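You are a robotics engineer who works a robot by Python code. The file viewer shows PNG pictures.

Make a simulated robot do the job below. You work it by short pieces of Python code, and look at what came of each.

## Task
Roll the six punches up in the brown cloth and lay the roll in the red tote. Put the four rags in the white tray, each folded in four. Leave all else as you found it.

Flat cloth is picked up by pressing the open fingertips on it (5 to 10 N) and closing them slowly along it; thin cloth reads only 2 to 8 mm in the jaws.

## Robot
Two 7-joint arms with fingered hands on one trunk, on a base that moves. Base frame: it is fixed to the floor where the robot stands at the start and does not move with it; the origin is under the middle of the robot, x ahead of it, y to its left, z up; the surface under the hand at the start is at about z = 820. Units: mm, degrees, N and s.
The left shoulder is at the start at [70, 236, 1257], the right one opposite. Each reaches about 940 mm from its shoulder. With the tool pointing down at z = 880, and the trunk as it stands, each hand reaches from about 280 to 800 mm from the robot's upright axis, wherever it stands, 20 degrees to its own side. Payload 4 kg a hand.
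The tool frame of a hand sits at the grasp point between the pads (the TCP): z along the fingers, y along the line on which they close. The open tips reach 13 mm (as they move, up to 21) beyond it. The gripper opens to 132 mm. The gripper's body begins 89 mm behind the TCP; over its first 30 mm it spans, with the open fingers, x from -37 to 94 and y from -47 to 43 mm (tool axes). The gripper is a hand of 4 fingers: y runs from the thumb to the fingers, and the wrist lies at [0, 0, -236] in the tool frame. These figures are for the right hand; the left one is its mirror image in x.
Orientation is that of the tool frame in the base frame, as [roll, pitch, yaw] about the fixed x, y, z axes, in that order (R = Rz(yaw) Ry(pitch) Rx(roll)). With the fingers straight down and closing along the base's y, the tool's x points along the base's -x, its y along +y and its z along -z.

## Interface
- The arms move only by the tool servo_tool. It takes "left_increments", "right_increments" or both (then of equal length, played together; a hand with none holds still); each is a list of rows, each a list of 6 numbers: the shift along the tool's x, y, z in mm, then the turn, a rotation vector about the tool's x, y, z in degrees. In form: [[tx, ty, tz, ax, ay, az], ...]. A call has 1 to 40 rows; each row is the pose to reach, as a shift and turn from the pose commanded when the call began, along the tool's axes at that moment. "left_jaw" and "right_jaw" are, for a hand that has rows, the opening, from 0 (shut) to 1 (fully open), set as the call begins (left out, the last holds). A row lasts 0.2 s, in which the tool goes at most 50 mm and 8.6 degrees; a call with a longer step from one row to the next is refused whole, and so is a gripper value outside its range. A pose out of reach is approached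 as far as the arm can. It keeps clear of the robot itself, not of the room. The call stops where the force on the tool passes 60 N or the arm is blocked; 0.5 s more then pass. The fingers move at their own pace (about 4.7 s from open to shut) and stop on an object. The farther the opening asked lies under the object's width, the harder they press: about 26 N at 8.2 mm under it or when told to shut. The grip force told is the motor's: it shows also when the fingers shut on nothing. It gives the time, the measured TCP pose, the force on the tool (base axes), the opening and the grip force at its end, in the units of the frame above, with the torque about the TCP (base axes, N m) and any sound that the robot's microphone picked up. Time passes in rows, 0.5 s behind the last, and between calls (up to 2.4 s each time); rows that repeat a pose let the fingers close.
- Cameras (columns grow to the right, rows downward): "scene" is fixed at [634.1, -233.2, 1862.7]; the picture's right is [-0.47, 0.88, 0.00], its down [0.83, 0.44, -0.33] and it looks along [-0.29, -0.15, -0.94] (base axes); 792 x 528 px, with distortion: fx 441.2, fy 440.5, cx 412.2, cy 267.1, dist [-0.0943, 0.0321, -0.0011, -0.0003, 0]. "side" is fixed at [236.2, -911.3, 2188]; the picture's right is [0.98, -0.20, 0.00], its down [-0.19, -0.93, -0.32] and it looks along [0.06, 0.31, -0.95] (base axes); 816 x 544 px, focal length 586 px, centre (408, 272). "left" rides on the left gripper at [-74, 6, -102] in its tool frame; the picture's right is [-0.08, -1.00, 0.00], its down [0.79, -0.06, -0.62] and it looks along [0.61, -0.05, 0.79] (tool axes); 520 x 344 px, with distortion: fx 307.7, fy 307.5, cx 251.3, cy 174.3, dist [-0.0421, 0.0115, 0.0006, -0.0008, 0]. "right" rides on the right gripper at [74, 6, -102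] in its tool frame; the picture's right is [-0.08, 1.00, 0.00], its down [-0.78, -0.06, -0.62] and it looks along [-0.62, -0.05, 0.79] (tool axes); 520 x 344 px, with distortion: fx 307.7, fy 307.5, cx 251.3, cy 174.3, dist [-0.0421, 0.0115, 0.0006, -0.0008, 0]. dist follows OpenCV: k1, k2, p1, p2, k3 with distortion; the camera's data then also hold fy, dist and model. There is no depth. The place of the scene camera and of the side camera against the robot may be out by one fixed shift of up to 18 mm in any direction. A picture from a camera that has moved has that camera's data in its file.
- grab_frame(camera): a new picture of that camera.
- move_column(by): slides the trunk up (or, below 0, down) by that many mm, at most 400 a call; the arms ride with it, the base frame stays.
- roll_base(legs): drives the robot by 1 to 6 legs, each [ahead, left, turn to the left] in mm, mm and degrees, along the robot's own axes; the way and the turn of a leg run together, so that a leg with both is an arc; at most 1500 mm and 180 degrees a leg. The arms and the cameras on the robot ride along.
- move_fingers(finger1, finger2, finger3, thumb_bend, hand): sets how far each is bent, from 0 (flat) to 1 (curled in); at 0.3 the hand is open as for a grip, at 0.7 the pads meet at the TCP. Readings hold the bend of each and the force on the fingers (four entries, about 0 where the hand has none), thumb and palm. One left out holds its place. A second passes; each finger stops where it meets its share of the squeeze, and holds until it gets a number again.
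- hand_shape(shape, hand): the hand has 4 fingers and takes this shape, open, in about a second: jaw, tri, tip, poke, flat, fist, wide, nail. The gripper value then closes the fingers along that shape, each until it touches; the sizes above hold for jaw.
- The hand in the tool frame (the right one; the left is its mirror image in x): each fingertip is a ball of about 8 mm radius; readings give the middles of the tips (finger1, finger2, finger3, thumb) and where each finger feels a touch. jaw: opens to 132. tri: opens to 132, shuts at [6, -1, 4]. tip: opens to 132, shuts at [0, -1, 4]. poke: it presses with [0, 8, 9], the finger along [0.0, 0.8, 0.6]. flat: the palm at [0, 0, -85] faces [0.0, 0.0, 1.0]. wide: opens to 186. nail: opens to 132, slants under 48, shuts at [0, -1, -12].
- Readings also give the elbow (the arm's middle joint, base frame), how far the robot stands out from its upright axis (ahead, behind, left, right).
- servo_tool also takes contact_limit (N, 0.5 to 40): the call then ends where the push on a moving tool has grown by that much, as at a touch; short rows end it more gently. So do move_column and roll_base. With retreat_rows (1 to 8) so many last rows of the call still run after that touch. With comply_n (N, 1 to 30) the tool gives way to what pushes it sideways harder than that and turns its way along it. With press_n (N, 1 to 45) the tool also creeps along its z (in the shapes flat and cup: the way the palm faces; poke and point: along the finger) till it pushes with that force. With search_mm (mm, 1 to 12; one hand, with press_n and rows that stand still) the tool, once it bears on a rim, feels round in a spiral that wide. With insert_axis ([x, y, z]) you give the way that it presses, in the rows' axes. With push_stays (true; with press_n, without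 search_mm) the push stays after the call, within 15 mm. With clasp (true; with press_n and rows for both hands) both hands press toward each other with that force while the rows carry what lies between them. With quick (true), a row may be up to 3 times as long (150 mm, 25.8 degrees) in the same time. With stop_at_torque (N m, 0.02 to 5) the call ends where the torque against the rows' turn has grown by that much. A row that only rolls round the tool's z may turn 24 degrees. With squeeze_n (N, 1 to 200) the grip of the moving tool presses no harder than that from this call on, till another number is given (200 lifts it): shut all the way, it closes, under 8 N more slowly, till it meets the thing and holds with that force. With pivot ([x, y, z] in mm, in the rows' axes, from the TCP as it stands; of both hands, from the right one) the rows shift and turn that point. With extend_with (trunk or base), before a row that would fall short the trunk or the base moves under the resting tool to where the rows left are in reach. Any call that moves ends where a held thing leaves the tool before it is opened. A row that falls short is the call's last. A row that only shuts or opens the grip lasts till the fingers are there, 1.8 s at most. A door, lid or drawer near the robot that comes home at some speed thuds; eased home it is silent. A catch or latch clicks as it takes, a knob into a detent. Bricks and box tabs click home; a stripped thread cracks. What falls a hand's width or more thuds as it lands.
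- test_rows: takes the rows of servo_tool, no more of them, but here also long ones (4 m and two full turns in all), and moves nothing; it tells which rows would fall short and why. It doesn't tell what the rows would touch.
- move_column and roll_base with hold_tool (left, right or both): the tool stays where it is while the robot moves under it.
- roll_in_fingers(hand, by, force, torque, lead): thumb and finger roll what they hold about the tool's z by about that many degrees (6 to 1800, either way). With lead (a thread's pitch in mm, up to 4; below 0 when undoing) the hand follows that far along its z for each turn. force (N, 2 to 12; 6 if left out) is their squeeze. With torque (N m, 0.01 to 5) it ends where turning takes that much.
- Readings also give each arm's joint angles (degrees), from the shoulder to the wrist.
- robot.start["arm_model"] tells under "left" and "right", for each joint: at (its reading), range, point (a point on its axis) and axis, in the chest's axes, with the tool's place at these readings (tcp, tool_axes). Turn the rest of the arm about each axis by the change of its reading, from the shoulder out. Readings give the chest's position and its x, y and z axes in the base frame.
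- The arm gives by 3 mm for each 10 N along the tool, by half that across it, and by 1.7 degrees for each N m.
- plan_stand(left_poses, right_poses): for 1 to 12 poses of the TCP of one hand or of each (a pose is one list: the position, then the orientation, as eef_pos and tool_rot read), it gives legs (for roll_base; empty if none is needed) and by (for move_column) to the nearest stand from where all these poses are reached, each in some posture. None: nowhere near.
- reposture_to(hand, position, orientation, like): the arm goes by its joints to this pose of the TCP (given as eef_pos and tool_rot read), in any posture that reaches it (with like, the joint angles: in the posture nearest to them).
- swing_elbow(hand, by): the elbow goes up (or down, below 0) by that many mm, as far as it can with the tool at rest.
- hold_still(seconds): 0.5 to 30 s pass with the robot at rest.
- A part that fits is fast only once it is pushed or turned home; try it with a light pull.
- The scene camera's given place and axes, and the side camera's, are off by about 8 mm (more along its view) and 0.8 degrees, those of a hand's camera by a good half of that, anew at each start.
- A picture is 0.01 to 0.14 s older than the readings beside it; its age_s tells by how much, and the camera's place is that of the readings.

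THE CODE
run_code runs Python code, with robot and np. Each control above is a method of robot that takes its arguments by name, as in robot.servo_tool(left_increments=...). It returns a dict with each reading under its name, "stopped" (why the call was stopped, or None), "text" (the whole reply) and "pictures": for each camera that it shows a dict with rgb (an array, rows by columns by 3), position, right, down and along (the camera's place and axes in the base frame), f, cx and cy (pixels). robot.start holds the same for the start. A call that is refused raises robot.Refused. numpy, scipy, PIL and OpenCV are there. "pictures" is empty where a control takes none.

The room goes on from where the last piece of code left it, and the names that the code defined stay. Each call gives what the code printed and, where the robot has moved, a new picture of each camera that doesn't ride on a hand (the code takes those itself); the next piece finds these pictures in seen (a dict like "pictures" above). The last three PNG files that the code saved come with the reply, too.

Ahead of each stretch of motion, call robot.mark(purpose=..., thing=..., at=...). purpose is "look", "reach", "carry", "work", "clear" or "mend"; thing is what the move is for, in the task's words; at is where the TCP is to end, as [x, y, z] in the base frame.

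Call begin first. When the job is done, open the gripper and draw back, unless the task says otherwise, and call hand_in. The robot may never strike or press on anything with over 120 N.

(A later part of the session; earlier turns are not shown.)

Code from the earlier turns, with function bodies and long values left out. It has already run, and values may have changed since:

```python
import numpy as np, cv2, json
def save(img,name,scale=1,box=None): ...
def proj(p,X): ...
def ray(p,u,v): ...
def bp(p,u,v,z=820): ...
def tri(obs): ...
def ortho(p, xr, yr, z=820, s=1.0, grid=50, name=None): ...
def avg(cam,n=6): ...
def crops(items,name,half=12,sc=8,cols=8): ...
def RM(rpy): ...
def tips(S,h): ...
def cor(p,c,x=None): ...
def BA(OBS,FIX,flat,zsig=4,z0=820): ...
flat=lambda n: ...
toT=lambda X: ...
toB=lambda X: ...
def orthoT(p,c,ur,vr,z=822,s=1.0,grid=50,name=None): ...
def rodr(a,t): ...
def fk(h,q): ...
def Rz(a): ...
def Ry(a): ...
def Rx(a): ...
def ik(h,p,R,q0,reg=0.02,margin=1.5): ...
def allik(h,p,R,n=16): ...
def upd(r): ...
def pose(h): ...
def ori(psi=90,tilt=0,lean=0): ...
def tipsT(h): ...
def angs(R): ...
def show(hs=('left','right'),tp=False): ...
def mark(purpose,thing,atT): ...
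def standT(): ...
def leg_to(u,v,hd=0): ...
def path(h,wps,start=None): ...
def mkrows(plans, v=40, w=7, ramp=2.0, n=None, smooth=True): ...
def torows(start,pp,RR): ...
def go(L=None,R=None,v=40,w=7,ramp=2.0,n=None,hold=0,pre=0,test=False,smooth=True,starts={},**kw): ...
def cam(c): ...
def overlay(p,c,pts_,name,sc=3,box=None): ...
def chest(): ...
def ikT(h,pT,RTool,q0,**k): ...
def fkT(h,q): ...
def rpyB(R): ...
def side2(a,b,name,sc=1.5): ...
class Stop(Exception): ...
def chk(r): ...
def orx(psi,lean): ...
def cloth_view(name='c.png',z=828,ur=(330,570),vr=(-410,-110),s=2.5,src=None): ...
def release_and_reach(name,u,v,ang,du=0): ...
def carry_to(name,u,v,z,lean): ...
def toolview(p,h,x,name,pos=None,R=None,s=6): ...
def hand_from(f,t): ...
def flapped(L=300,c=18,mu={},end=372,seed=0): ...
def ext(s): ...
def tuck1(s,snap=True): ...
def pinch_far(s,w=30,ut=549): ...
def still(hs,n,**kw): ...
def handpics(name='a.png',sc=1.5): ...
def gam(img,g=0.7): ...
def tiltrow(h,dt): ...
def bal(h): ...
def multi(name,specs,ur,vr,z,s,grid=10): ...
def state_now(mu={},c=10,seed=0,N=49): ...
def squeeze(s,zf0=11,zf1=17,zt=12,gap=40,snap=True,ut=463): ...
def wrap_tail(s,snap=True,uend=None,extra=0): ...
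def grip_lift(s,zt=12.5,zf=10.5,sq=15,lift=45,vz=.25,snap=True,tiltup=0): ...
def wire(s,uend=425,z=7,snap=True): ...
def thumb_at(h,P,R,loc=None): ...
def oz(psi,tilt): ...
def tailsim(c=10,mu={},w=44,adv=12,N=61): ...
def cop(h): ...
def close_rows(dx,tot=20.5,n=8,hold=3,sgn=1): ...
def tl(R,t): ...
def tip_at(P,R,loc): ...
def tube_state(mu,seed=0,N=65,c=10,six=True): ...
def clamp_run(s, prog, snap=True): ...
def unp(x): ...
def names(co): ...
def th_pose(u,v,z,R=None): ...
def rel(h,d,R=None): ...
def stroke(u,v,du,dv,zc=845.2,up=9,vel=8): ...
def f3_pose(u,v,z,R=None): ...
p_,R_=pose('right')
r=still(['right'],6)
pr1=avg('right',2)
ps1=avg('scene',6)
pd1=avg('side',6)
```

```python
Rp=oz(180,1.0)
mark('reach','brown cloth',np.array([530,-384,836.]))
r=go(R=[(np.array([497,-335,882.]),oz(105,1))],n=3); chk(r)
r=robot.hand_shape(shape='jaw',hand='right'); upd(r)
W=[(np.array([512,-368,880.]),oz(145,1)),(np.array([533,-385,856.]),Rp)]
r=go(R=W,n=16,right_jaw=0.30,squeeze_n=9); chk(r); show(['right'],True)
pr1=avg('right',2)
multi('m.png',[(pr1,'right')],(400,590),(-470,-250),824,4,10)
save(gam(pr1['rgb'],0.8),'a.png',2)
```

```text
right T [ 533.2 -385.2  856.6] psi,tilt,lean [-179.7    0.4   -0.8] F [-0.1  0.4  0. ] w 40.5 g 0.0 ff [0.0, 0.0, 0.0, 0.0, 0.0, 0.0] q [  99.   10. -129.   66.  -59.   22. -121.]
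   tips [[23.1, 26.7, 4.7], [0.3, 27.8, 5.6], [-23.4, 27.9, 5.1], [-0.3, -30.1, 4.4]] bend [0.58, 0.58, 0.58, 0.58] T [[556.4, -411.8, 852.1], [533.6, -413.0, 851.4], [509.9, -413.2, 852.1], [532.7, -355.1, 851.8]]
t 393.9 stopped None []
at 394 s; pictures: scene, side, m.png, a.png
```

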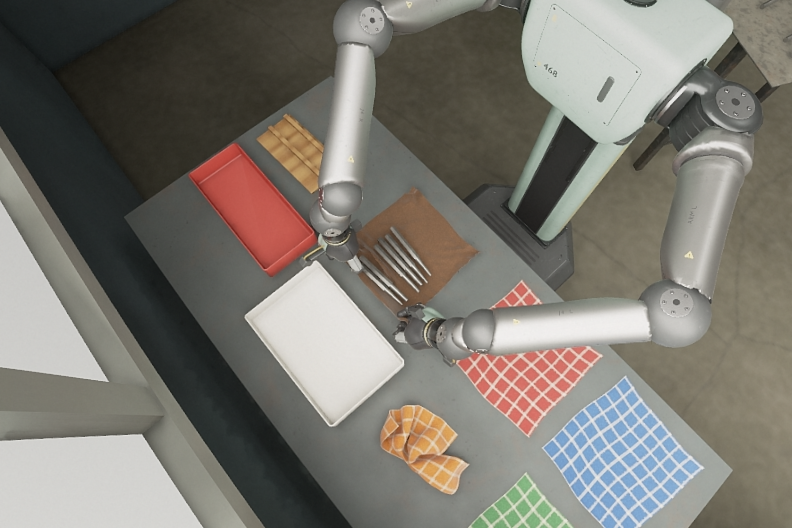

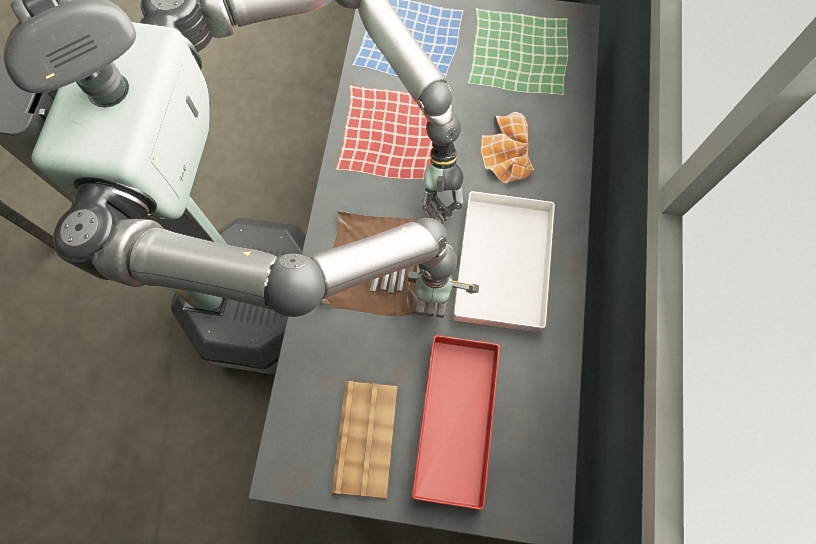

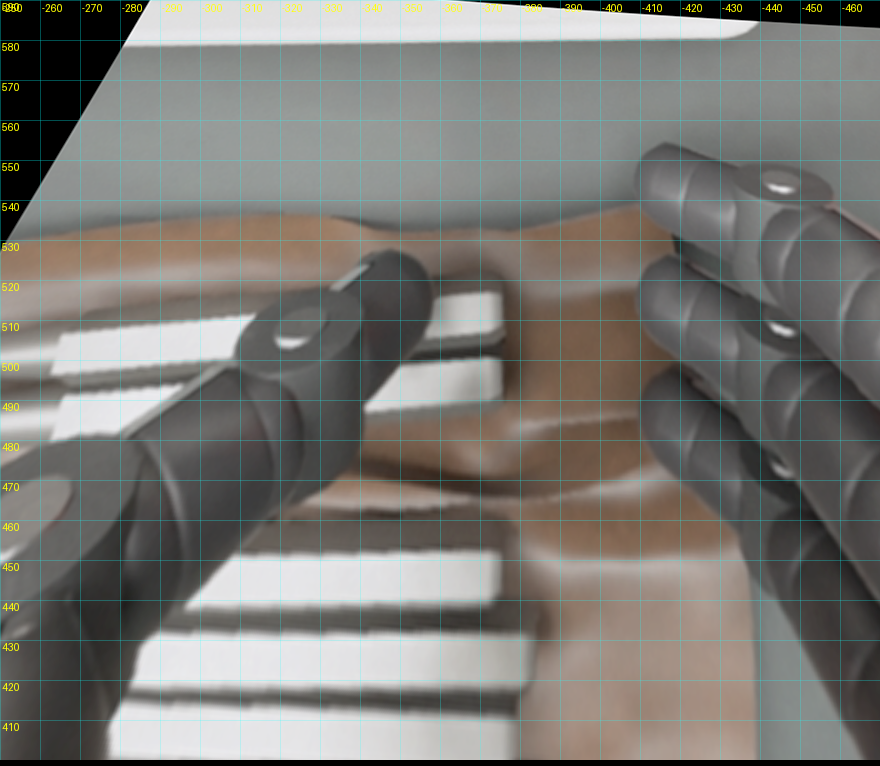

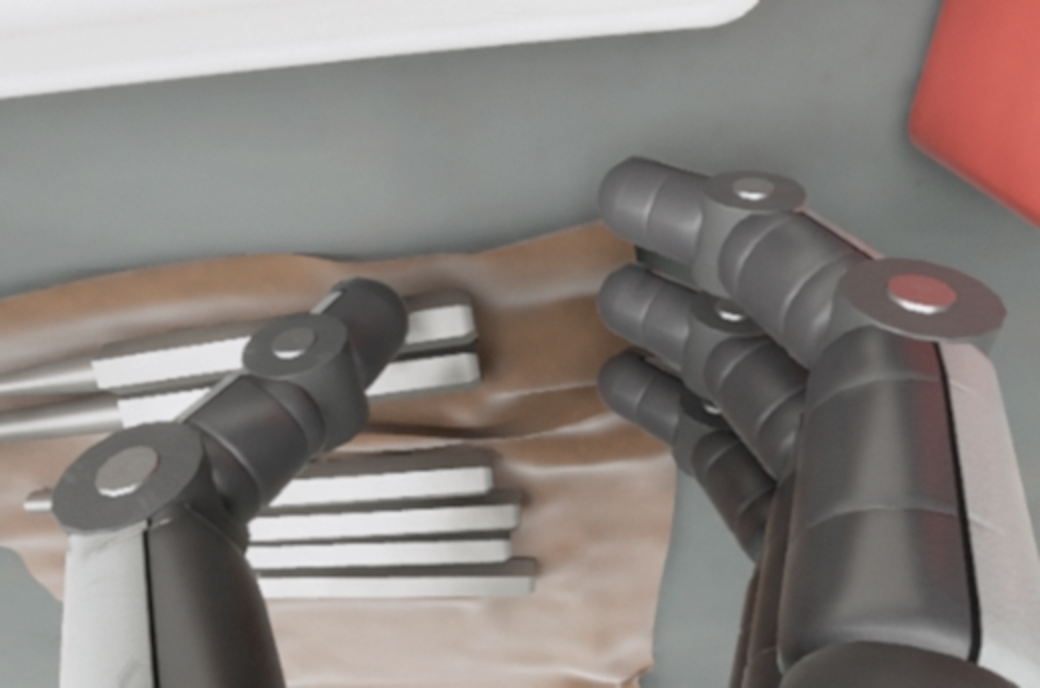

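```python
r=go(R=[(np.array([532.5,-385,843.]),Rp),(np.array([531,-385,839.5]),Rp),(np.array([522.5,-385,839.]),Rp),(np.array([522,-385,835.5]),Rp)],n=7); chk(r); show(['right'],True)
r=still(['right'],4,press_n=9); chk(r); show(['right'],True); print(cop('right'))
pr1=avg('right',2)
multi('m.png',[(pr1,'right')],(400,590),(-470,-250),824,4,10)
save(gam(pr1['rgb'],0.8),'a.png',2)
print(close_rows(0,sgn=-1))
```

```text
right T [ 522.3 -385.   835. ] psi,tilt,lean [179.7  -0.4  -1. ] F [0.4 1.2 2.3] w 39.8 g 0.0 ff [0.0, 0.0, 0.0, 0.0, 0.4, 0.1] q [  96.   11. -126.   69.  -59.   17. -120.]
   tips [[23.1, 26.7, 4.7], [0.3, 27.8, 5.6], [-23.4, 27.9, 5.1], [-0.1, -29.1, 3.8]] bend [0.58, 0.58, 0.58, 0.58] T [[545.3, -411.9, 830.9], [522.5, -412.9, 829.9], [498.8, -412.9, 830.2], [522.4, -356.0, 830.7]]
t 396.4 stopped None []
right T [ 522.4 -384.8  834.4] psi,tilt,lean [179.7  -0.5  -0.7] F [-0.1  0.7  8.7] w 39.8 g 0.1 ff [0.1, 0.0, 0.0, 0.0, 0.4, 0.1] q [  96.   12. -126.   68.  -59.   17. -120.]
   tips [[23.1, 26.7, 4.7], [0.3, 27.8, 5.6], [-23.4, 27.9, 5.1], [-0.1, -29.1, 3.8]] bend [0.58, 0.58, 0.58, 0.58] T [[545.4, -411.7, 830.2], [522.6, -412.7, 829.1], [498.9, -412.6, 829.4], [522.5, -355.7, 830.2]]
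t 397.4 stopped None []
[ -3.7 -19.7]
[[0, -2.5625, 0, 0, 0, 0], [0, -5.125, 0, 0, 0, 0], [0, -7.6875, 0, 0, 0, 0], [0, -10.25, 0, 0, 0, 0], [0, -12.8125, 0, 0, 0, 0], [0, -15.375, 0, 0, 0, 0], [0, -17.9375, 0, 0, 0, 0], [0, -20.5, 0, 0, 0, 0], [0, -20.5, 0, 0, 0, 0], [0, -20.5, 0, 0, 0, 0], [0, -20.5, 0, 0, 0, 0]]
at 397 s; pictures: scene, side, m.png, a.png
```

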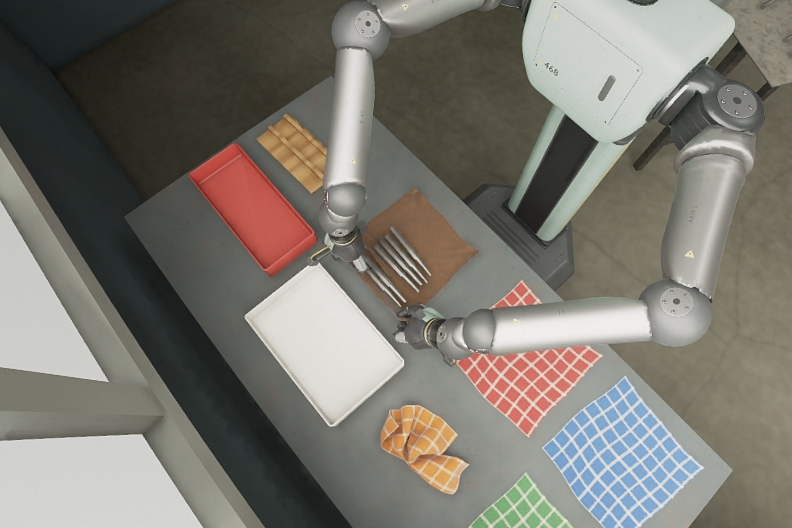

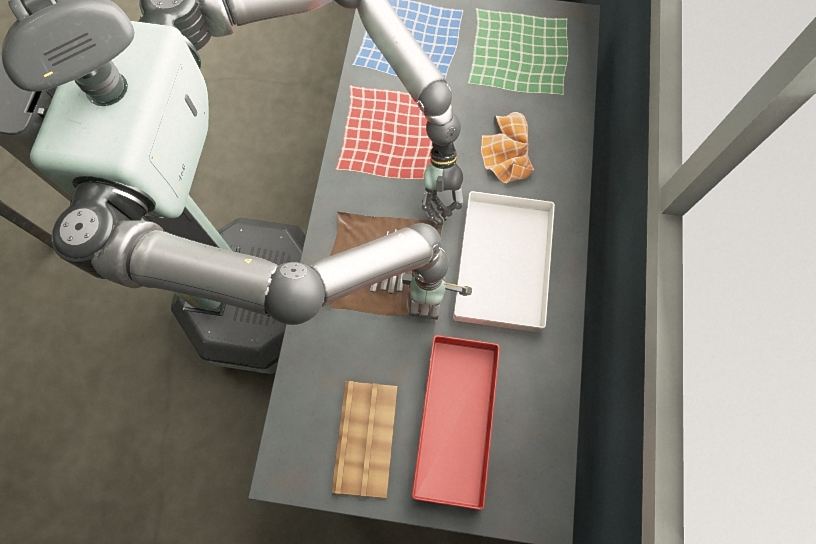

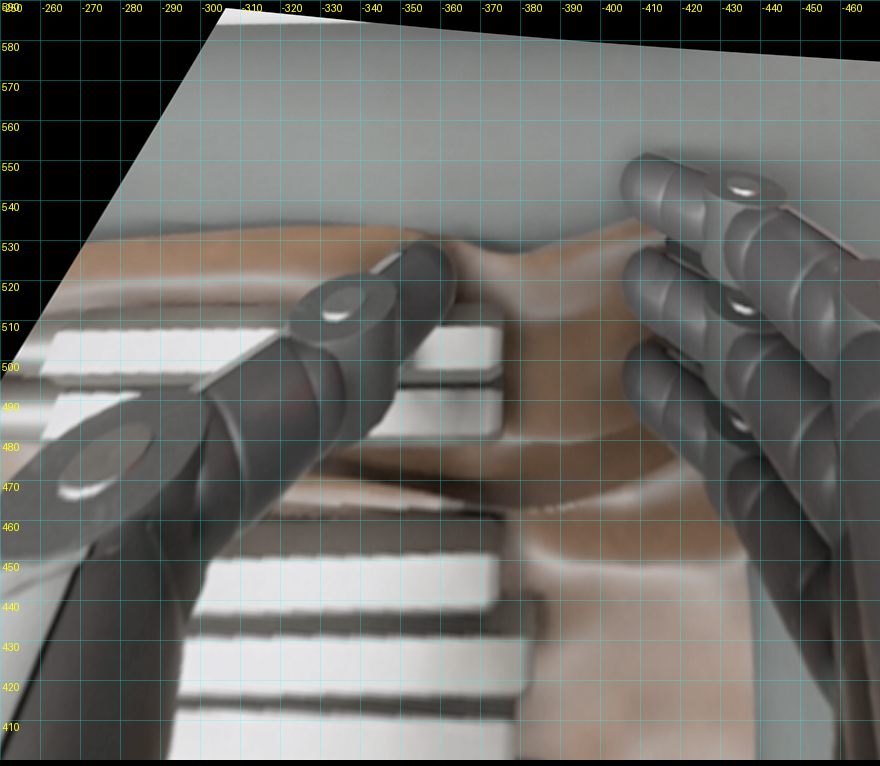

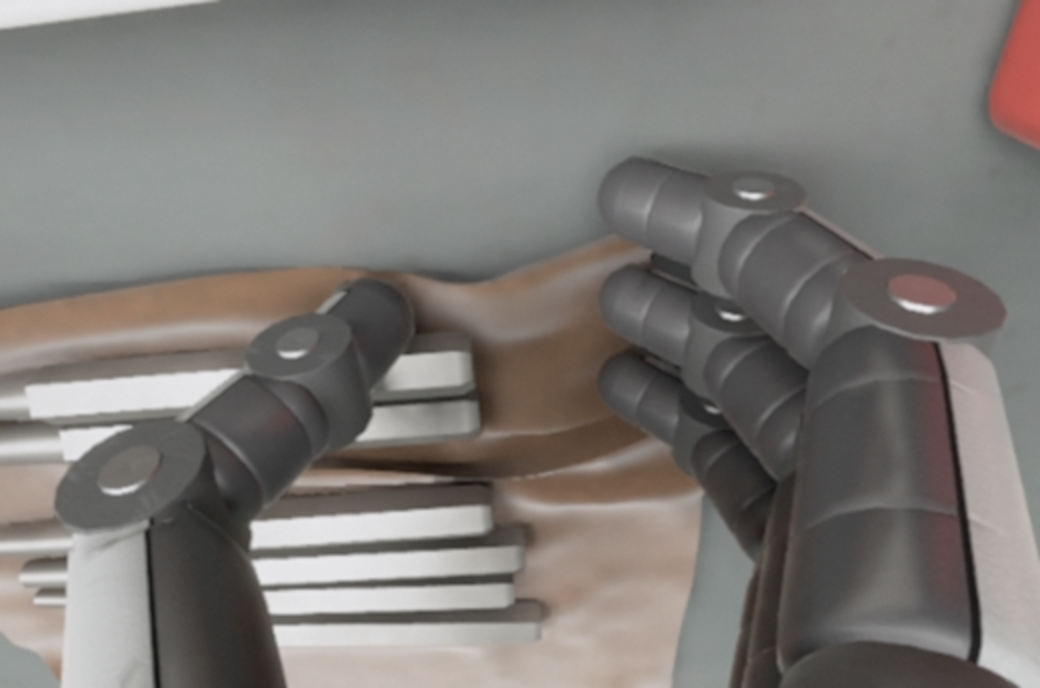

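```python
mark('work','brown cloth',np.array([522,-383,835.]))
r=go(L=[(np.array([532,-198,851.]),ori(87,-4,-18))],n=3); chk(r)
def rows_close(dy,dx=0,dz=0,n=8,hold=3):
    rows=[[0,dy*min(1,(i+1)/n),0,dx*min(1,(i+1)/n),0,dz*min(1,(i+1)/n)] for i in range(n+hold)]
    return rows
r=robot.servo_tool(right_increments=rows_close(-2,0.8,-13),right_jaw=0.0,press_n=9,squeeze_n=9); upd(r); chk(r); show(['left','right'],True)
t_=tipsT('right'); print(np.linalg.norm(np.array(t_[1])-np.array(t_[3])))
save(gam(cam('right')['rgb'],0.8),'a.png',2)
```

```text
left T [ 532.3 -198.8  850.6] psi,tilt,lean [ 86.9  -3.9 -18. ] F [-0.2 -0.4  0.1] w 0.0 g 10.9 ff [0.0, 0.1, 0.0, 0.0, 0.0, 0.1] q [  92.   20. -116.   74.  -48.   15.  -34.]
   tips [[-23.4, -5.6, 2.5], [-0.6, 15.1, 6.5], [23.2, 6.0, 3.0], [0.4, -2.0, 1.5]] bend [0.75, 0.65, 0.71, 0.7] T [[539.4, -177.5, 841.5], [517.8, -199.8, 843.0], [525.3, -221.6, 854.4], [534.4, -199.7, 849.5]]
right T [ 522.7 -383.1  834.7] psi,tilt,lean [-167.2   -0.6   -0.3] F [-0.3  1.2  8. ] w 0.0 g 8.9 ff [0.0, 0.1, 0.1, 0.0, 0.1, 0.1] q [  97.   11. -129.   69.  -56.   18. -131.]
   tips [[23.2, -1.9, 4.2], [-0.1, 5.1, 5.7], [-22.6, 2.0, 3.9], [-0.5, -15.1, 3.5]] bend [0.74, 0.71, 0.72, 0.67] T [[544.9, -376.1, 830.7], [523.8, -388.1, 829.0], [501.1, -390.1, 830.6], [518.9, -368.5, 831.1]]
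t 401.7 stopped None []
20.323385544736368
at 402 s; pictures: scene, side, a.png
```

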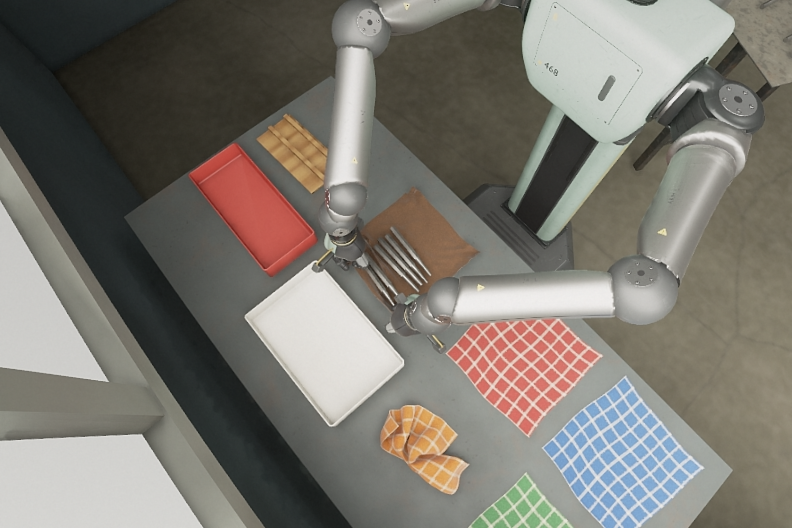

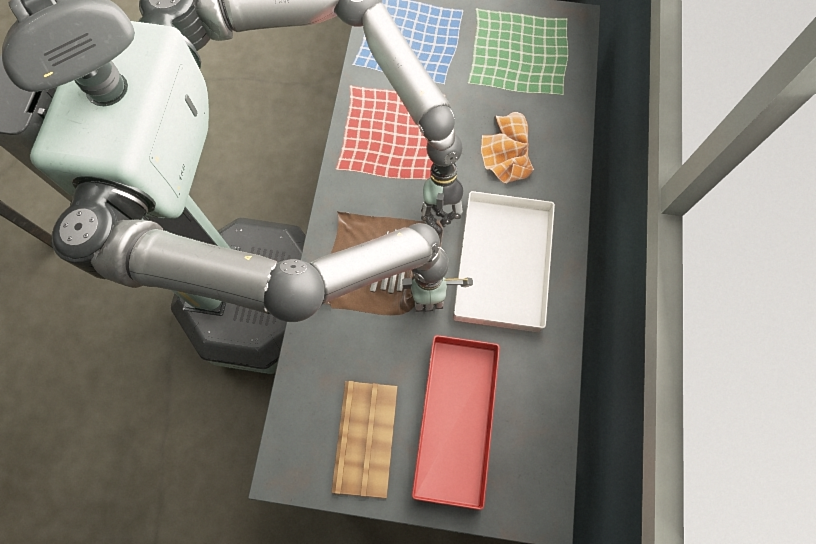

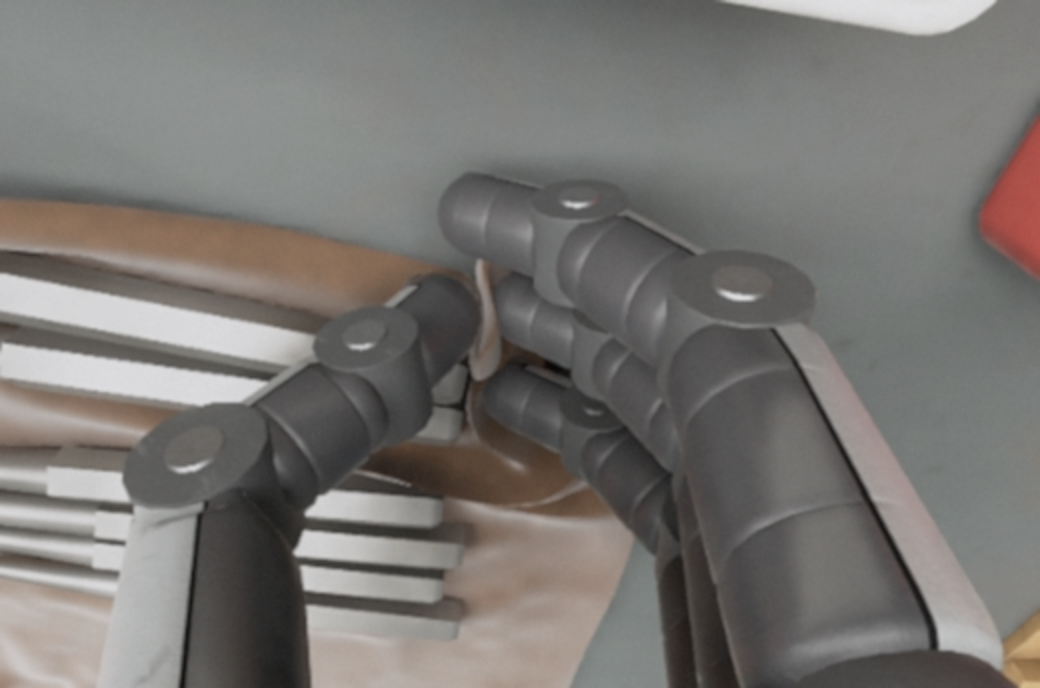

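```python
mark('work','brown cloth',np.array([495,-386,884.]))
Lw=[(np.array([530,-197,858.]),ori(87,-3,-18)),(np.array([517,-196,870.]),ori(88,-1,-17)),(np.array([497,-195,884.]),ori(88,2,-16))]
Rw=[(np.array([523,-385,852.]),oz(189,0)),(np.array([515,-386,868.]),oz(184,0)),(np.array([495,-387,884.]),oz(180,0))]
r=go(L=Lw,R=Rw,v=9,squeeze_n=12); chk(r); show(['left','right'],True)
handpics('a.png',1.5)
cloth_view('c.png',830,(340,560),(-460,-160),2.2)
```

```text
left T [ 497.  -194.8  884.5] psi,tilt,lean [ 88.2   1.7 -16.1] F [-0.1 -1.2 -0.2] w 0.0 g 12.0 ff [0.1, 0.0, 0.1, 0.0, 0.0, 0.0] q [  96.   22. -115.   79.  -55.   19.  -30.]
   tips [[-23.4, -5.6, 2.5], [-0.6, 15.1, 6.5], [22.6, 5.3, 2.4], [-0.2, -0.6, 1.7]] bend [0.75, 0.65, 0.72, 0.7] T [[503.2, -173.2, 875.5], [481.7, -195.4, 878.4], [490.9, -216.9, 888.6], [497.5, -195.1, 882.8]]
right T [ 494.6 -387.5  880.5] psi,tilt,lean [180.    0.3   0.1] F [ 0.4  1.4 -0.6] w 0.0 g 12.1 ff [0.0, 0.0, 0.0, 0.0, 0.0, 0.0] q [  99.   18. -120.   79.  -65.   14. -118.]
   tips [[22.8, -6.0, 1.8], [0.2, 7.4, 6.7], [-22.9, -2.9, 3.0], [-0.2, -11.2, 2.9]] bend [0.76, 0.7, 0.75, 0.68] T [[517.4, -381.5, 878.6], [494.8, -394.9, 873.8], [471.7, -384.6, 877.6], [494.4, -376.3, 877.6]]
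t 405.0 stopped None []
at 405 s; pictures: scene, side, a.png, c.png
```

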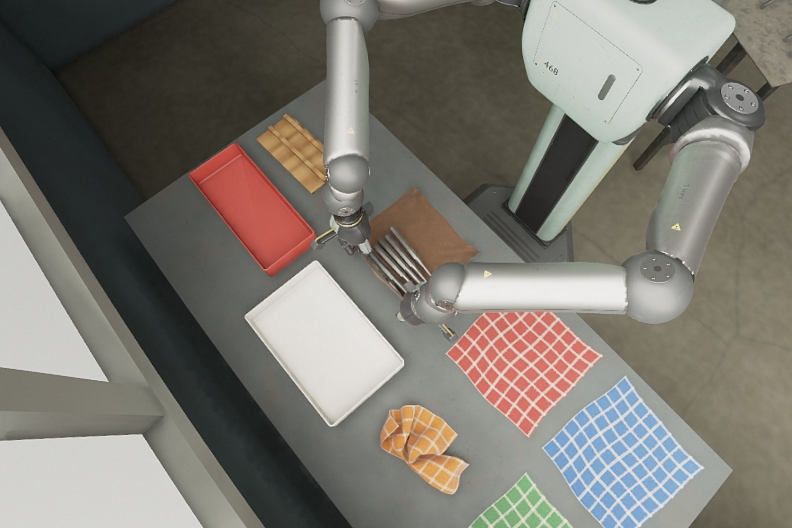

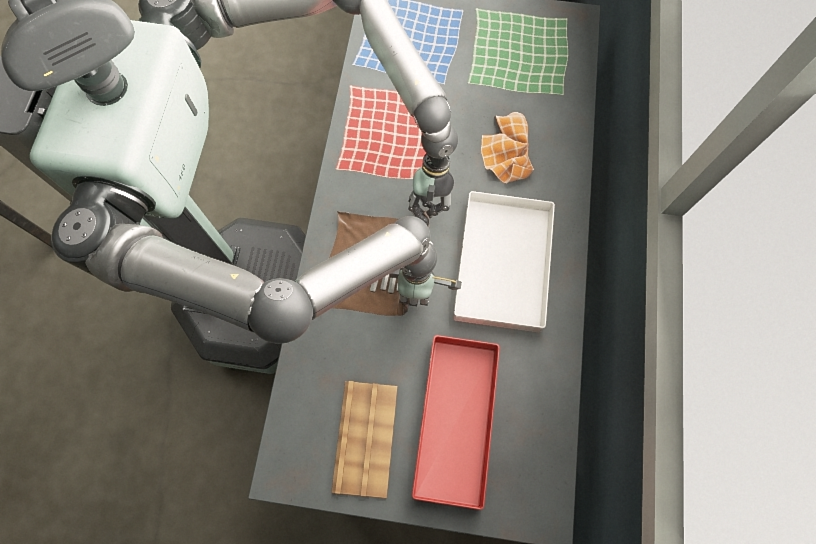

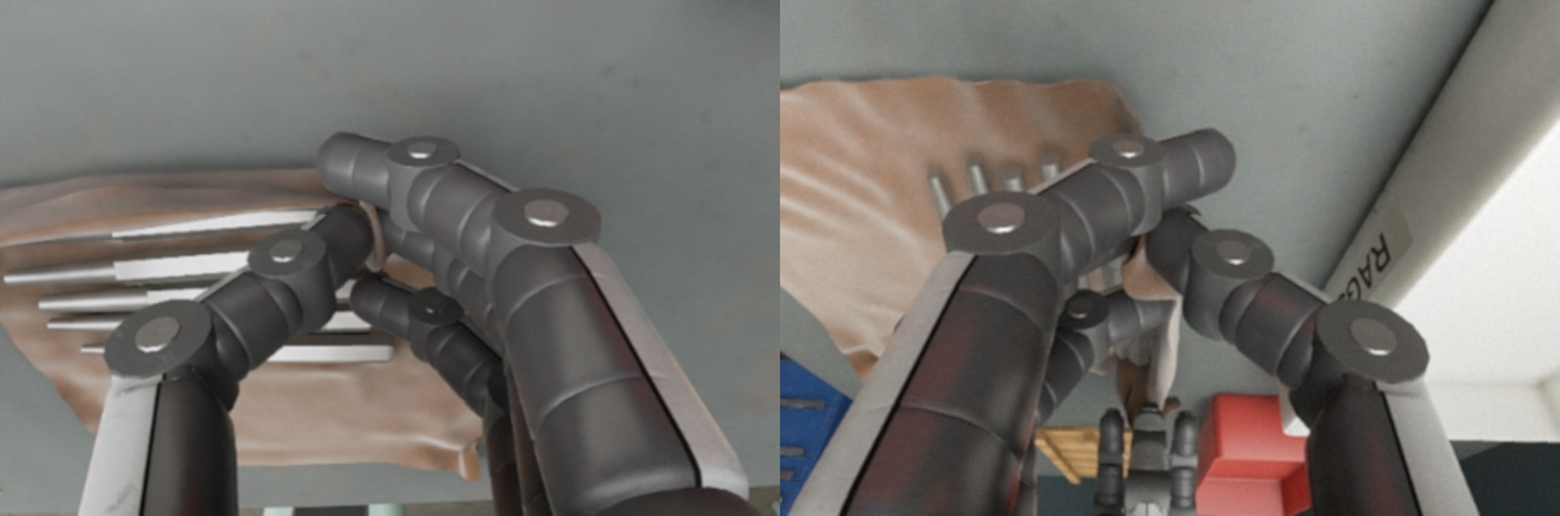

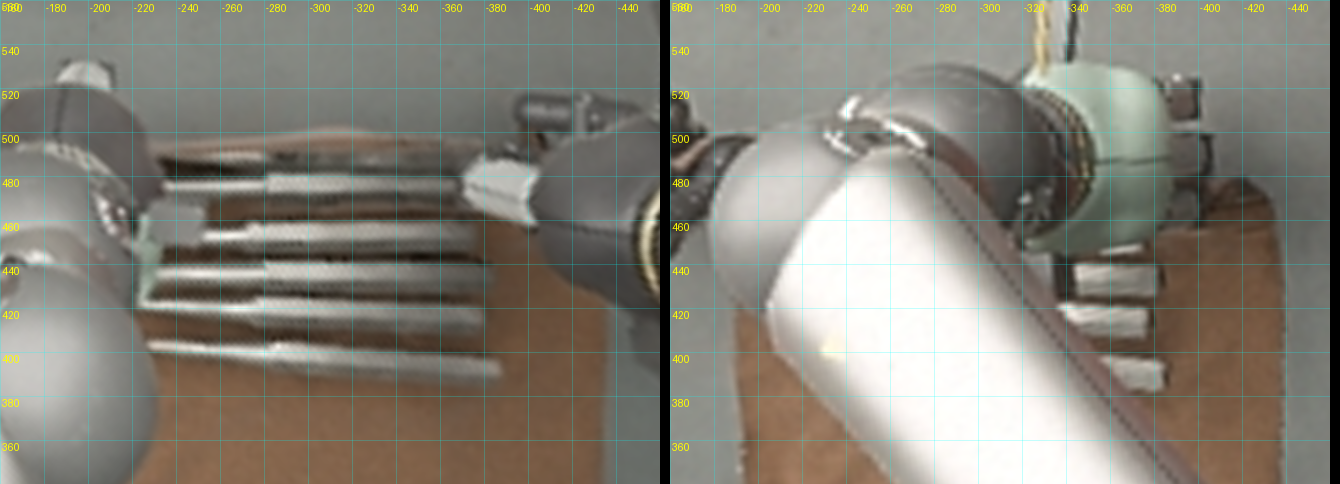

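```python
mark('work','brown cloth',np.array([470,-387,908.]))
Lw=[(np.array([485,-195,897.]),ori(88,2,-16)),(np.array([471,-195,908.]),ori(88,2,-16))]
Rw=[(np.array([484,-387,897.]),oz(180,0)),(np.array([470,-387,908.]),oz(180,0))]
r=go(L=Lw,R=Rw,v=7); chk(r); show(['left','right'],False)
handpics('a.png',1.5)
cloth_view('c.png',830,(340,560),(-460,-160),2.2)
```

```text
left T [ 471.1 -194.6  907.6] psi,tilt,lean [ 88.3   2.1 -15.7] F [ 0.  -0.7 -0.4] w 0.0 g 12.1 ff [0.0, 0.0, 0.0, 0.0, 0.1, 0.0] q [  98.   25. -113.   87.  -58.   17.  -26.]
right T [ 470.1 -387.   907.6] psi,tilt,lean [180.    0.2   0.1] F [ 0.1  0.8 -0.6] w 0.0 g 12.1 ff [0.0, 0.0, 0.0, 0.0, 0.1, 0.1] q [ 102.   21. -118.   88.  -67.   12. -114.]
t 407.1 stopped None []
at 407 s; pictures: scene, side, a.png, c.png
```

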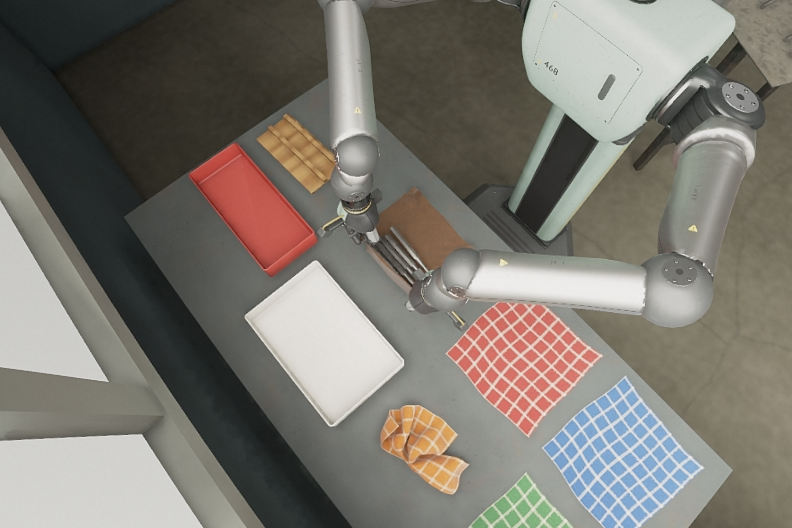

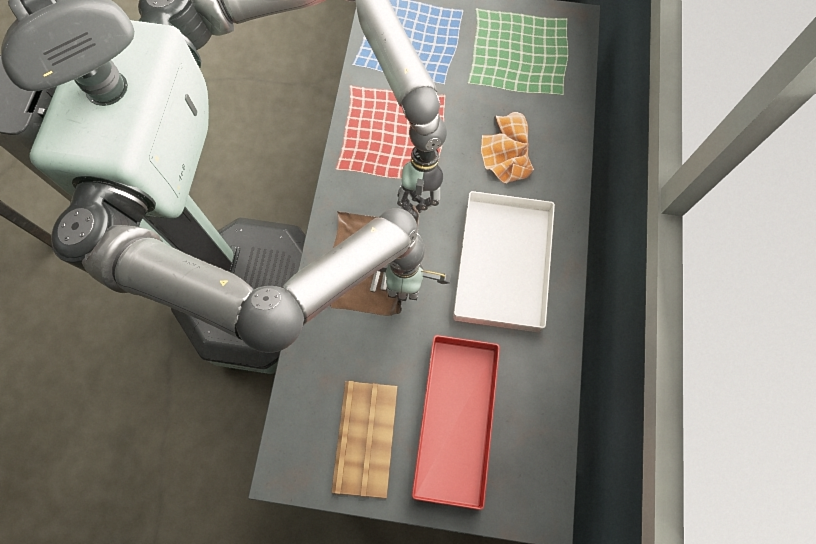

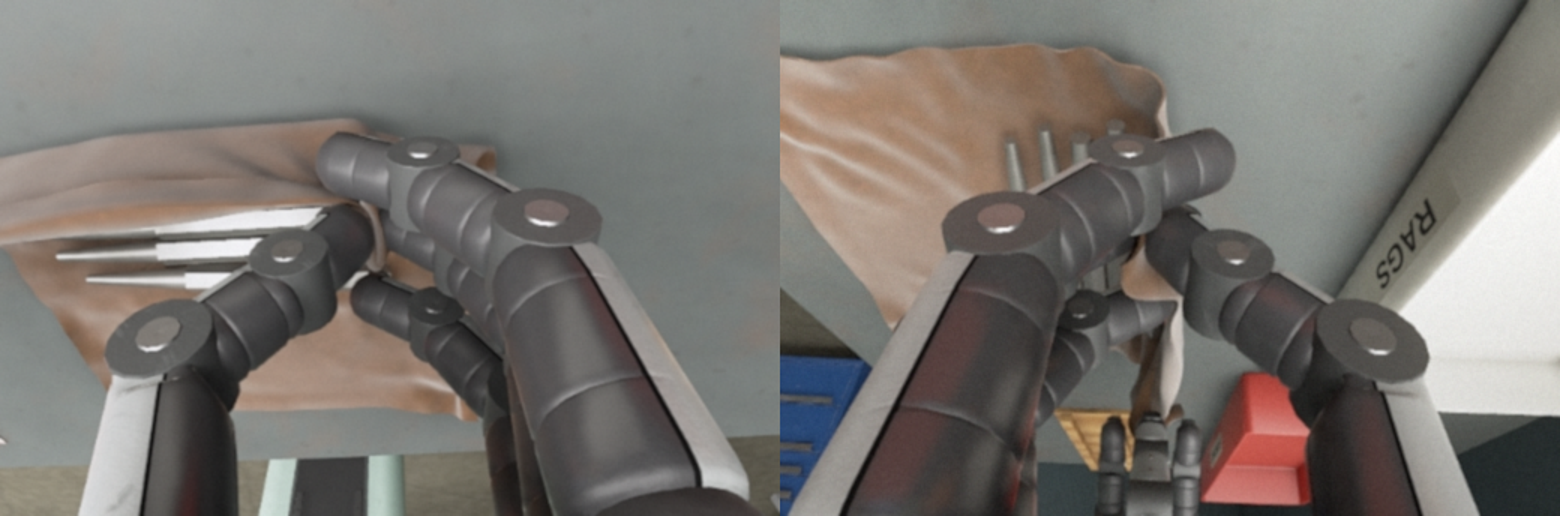

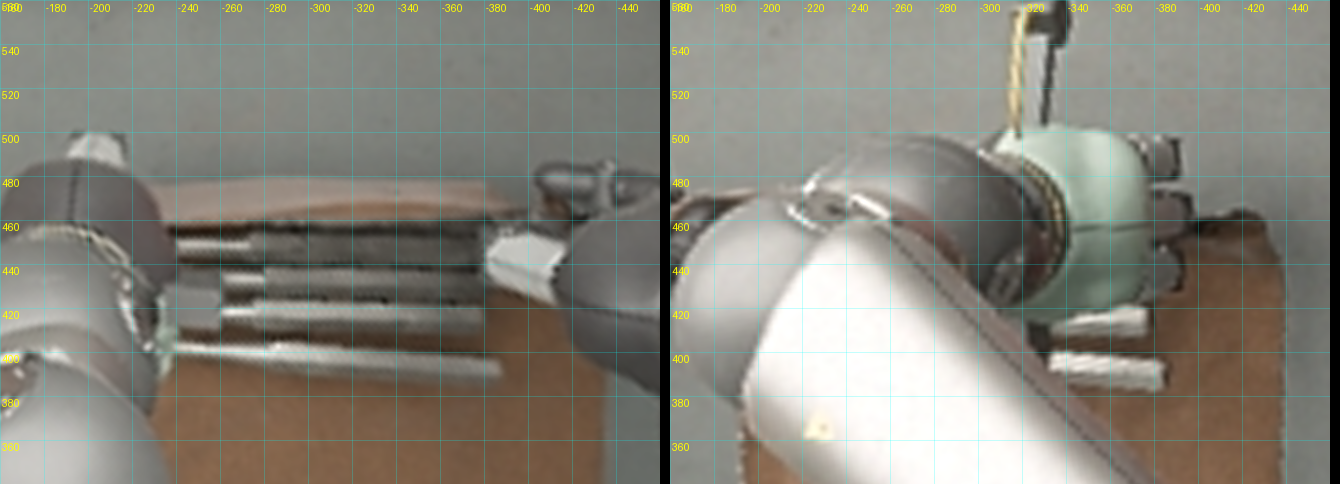

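```python
mark('work','brown cloth',np.array([445,-387,931.]))
Lw=[(np.array([459,-195,920.]),ori(88,2,-16)),(np.array([446,-195,931.]),ori(88,2,-16))]
Rw=[(np.array([458,-387,920.]),oz(180,0)),(np.array([445,-387,931.]),oz(180,0))]
r=go(L=Lw,R=Rw,v=7); chk(r); show(['left','right'],False)
handpics('a.png',1.5)
cloth_view('c.png',830,(340,560),(-460,-160),2.2)
```

```text
left T [ 446.1 -195.6  931.3] psi,tilt,lean [ 87.7   2.  -16. ] F [ 0.  -0.9 -0.7] w 0.0 g 12.1 ff [0.0, 0.0, 0.0, 0.0, 0.0, 0.0] q [ 100.   28. -111.   95.  -59.   15.  -23.]
right T [ 445.2 -386.7  931.8] psi,tilt,lean [180.   -0.1  -0.3] F [ 0.2  0.6 -0.8] w 0.0 g 11.8 ff [0.0, 0.1, 0.0, 0.1, 0.0, 0.0] q [ 105.   24. -116.   95.  -70.   12. -110.]
t 408.9 stopped None []
at 409 s; pictures: scene, side, a.png, c.png
```

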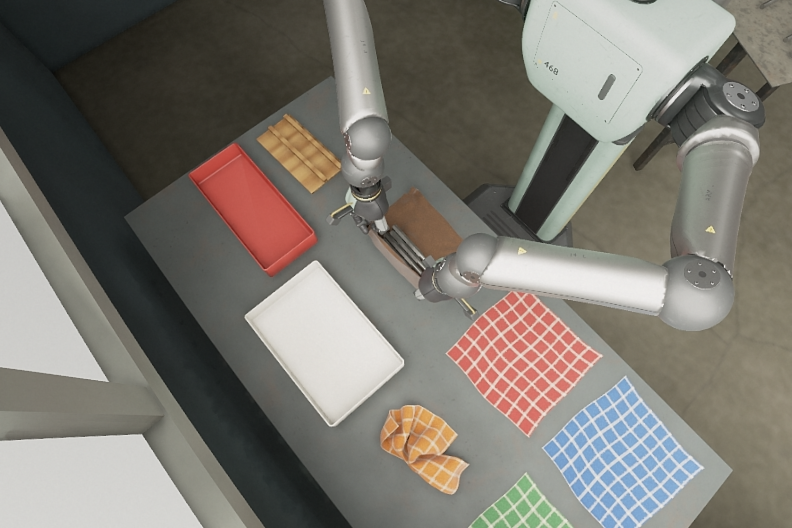

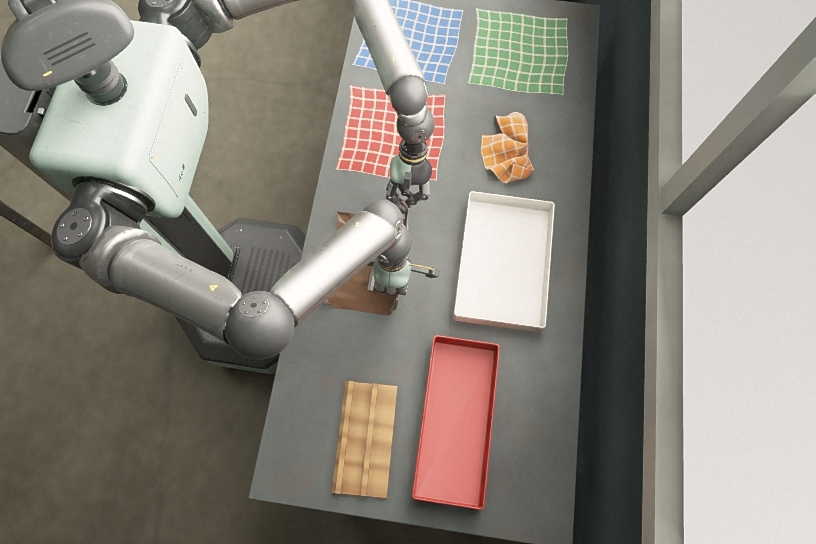

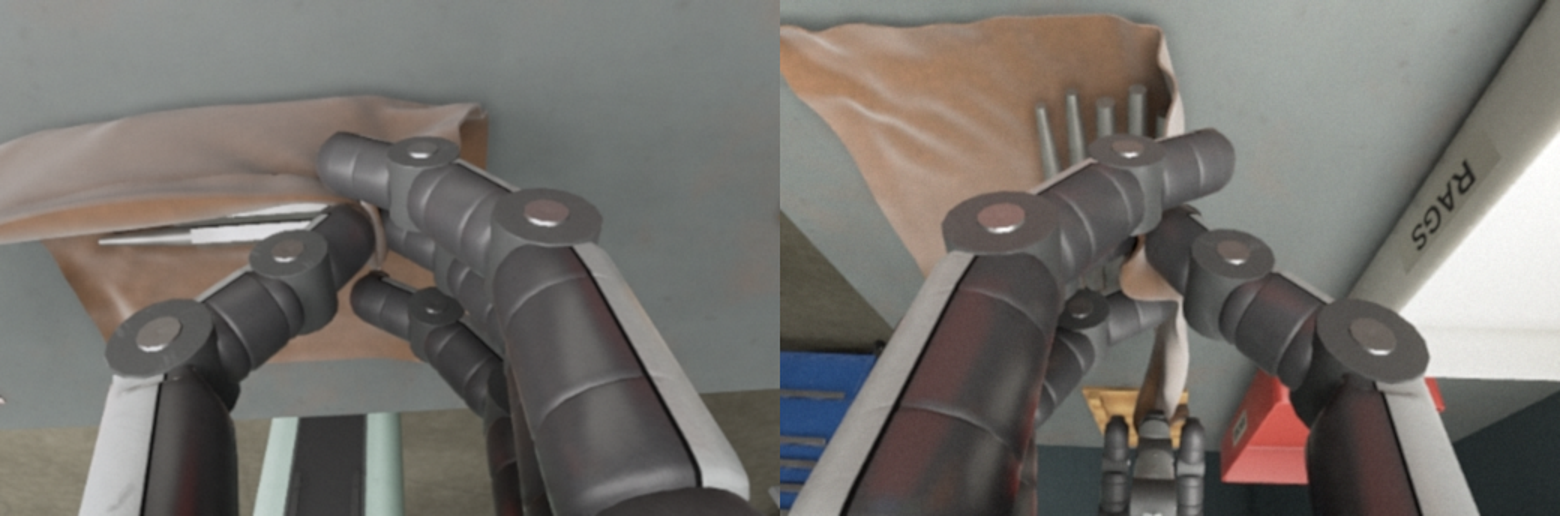

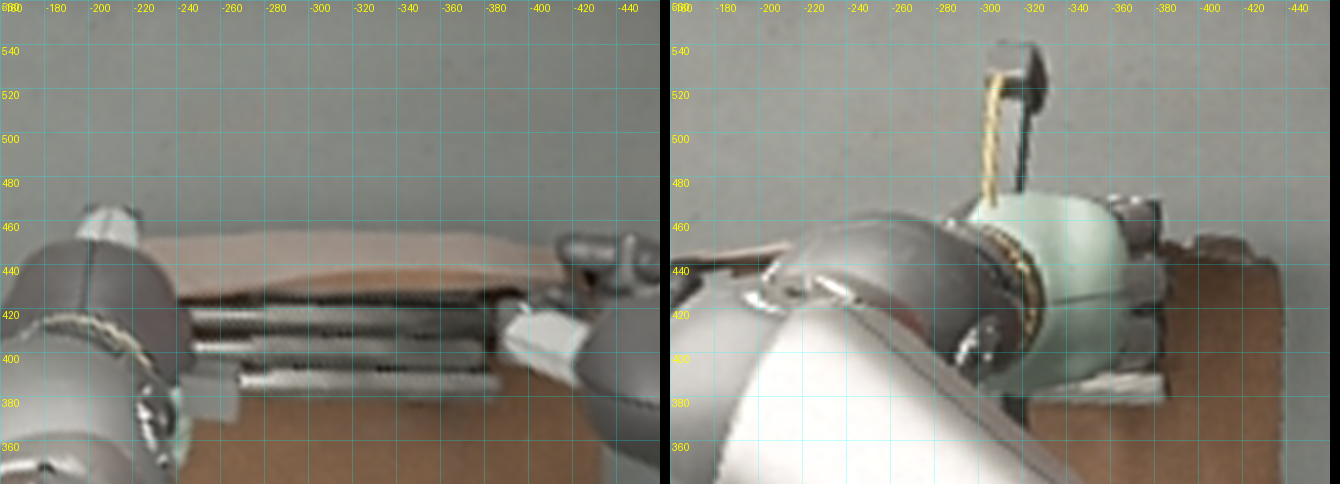

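```python
pl1=avg('left',6); pr1=avg('right',6); ps1=avg('scene',8)
save(gam(pl1['rgb'],0.6),'a.png',6,(140,20,300,220))
multi('m.png',[(pl1,'left'),(ps1,'scene')],(350,480),(-440,-160),829,3.5,10)
```

```text
at 409 s; pictures: a.png, m.png
```

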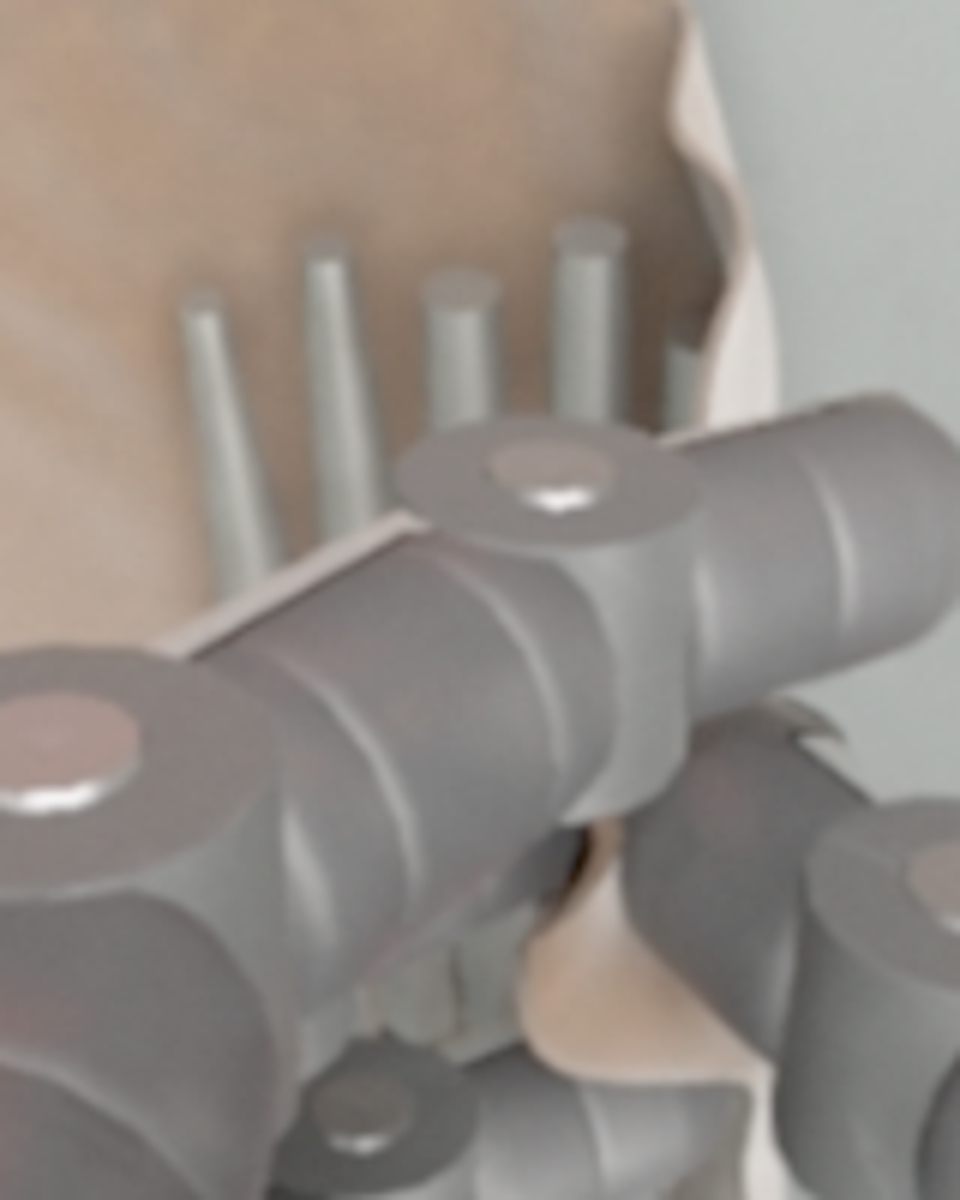

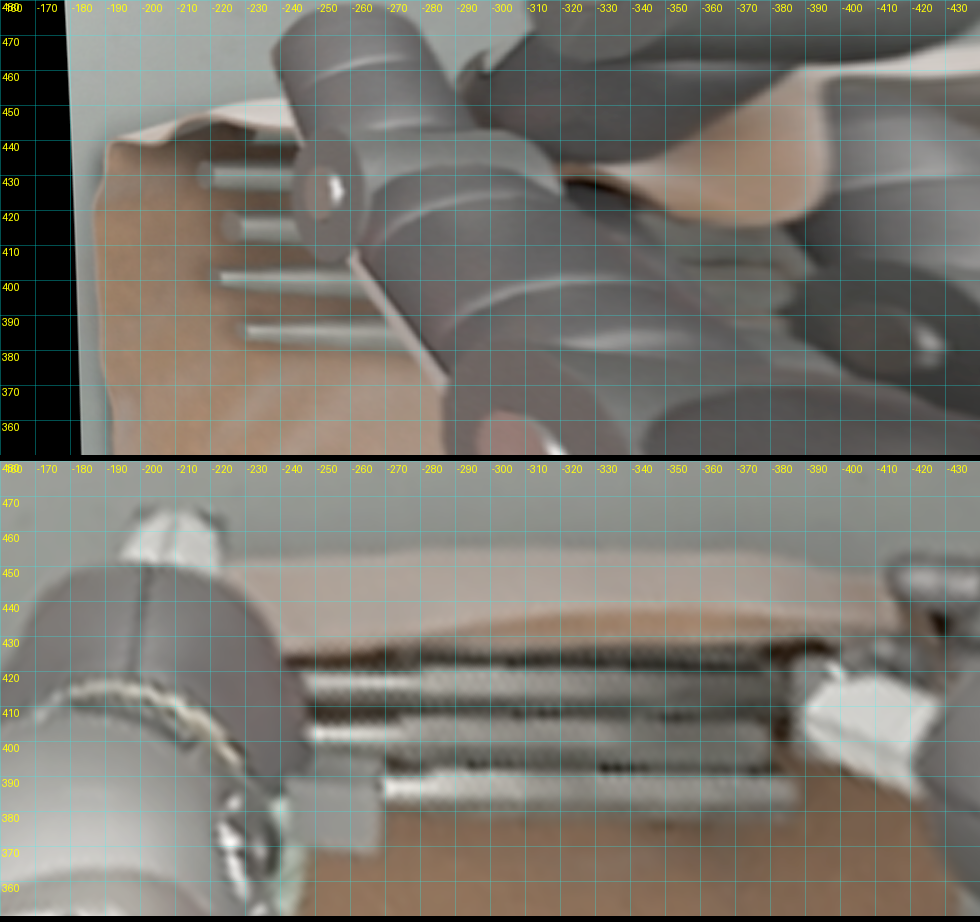

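```python
mark('work','brown cloth',np.array([422,-387,941.]))
Lw=[(np.array([436,-195,938.]),ori(88,5,-16)),(np.array([423,-195,941.]),ori(88,8,-16))]
Rw=[(np.array([435,-387,938.]),tl(oz(180,0),3)),(np.array([422,-387,941.]),tl(oz(180,0),6))]
r=go(L=Lw,R=Rw,v=6); chk(r); show(['left','right'],False)
pl1=avg('left',4); pr1=avg('right',4); ps1=avg('scene',6)
handpics('a.png',1.5)
multi('m.png',[(pl1,'left'),(ps1,'scene')],(340,470),(-440,-160),829,3.5,10)
```

```text
left T [ 423.  -194.3  940.5] psi,tilt,lean [ 88.3   7.9 -16.1] F [ 0.1 -0.9 -0.6] w 0.0 g 12.0 ff [0.1, 0.1, 0.0, 0.1, 0.0, 0.0] q [ 101.   28. -110.   94.  -62.   22.  -23.]
right T [ 421.8 -387.9  940.2] psi,tilt,lean [180.    5.8   0.1] F [ 0.2  0.6 -0.7] w 0.0 g 11.8 ff [0.0, 0.0, 0.0, 0.0, 0.0, 0.0] q [ 106.   24. -115.   95.  -72.   18. -111.]
t 410.9 stopped None []
at 411 s; pictures: scene, side, a.png, m.png
```

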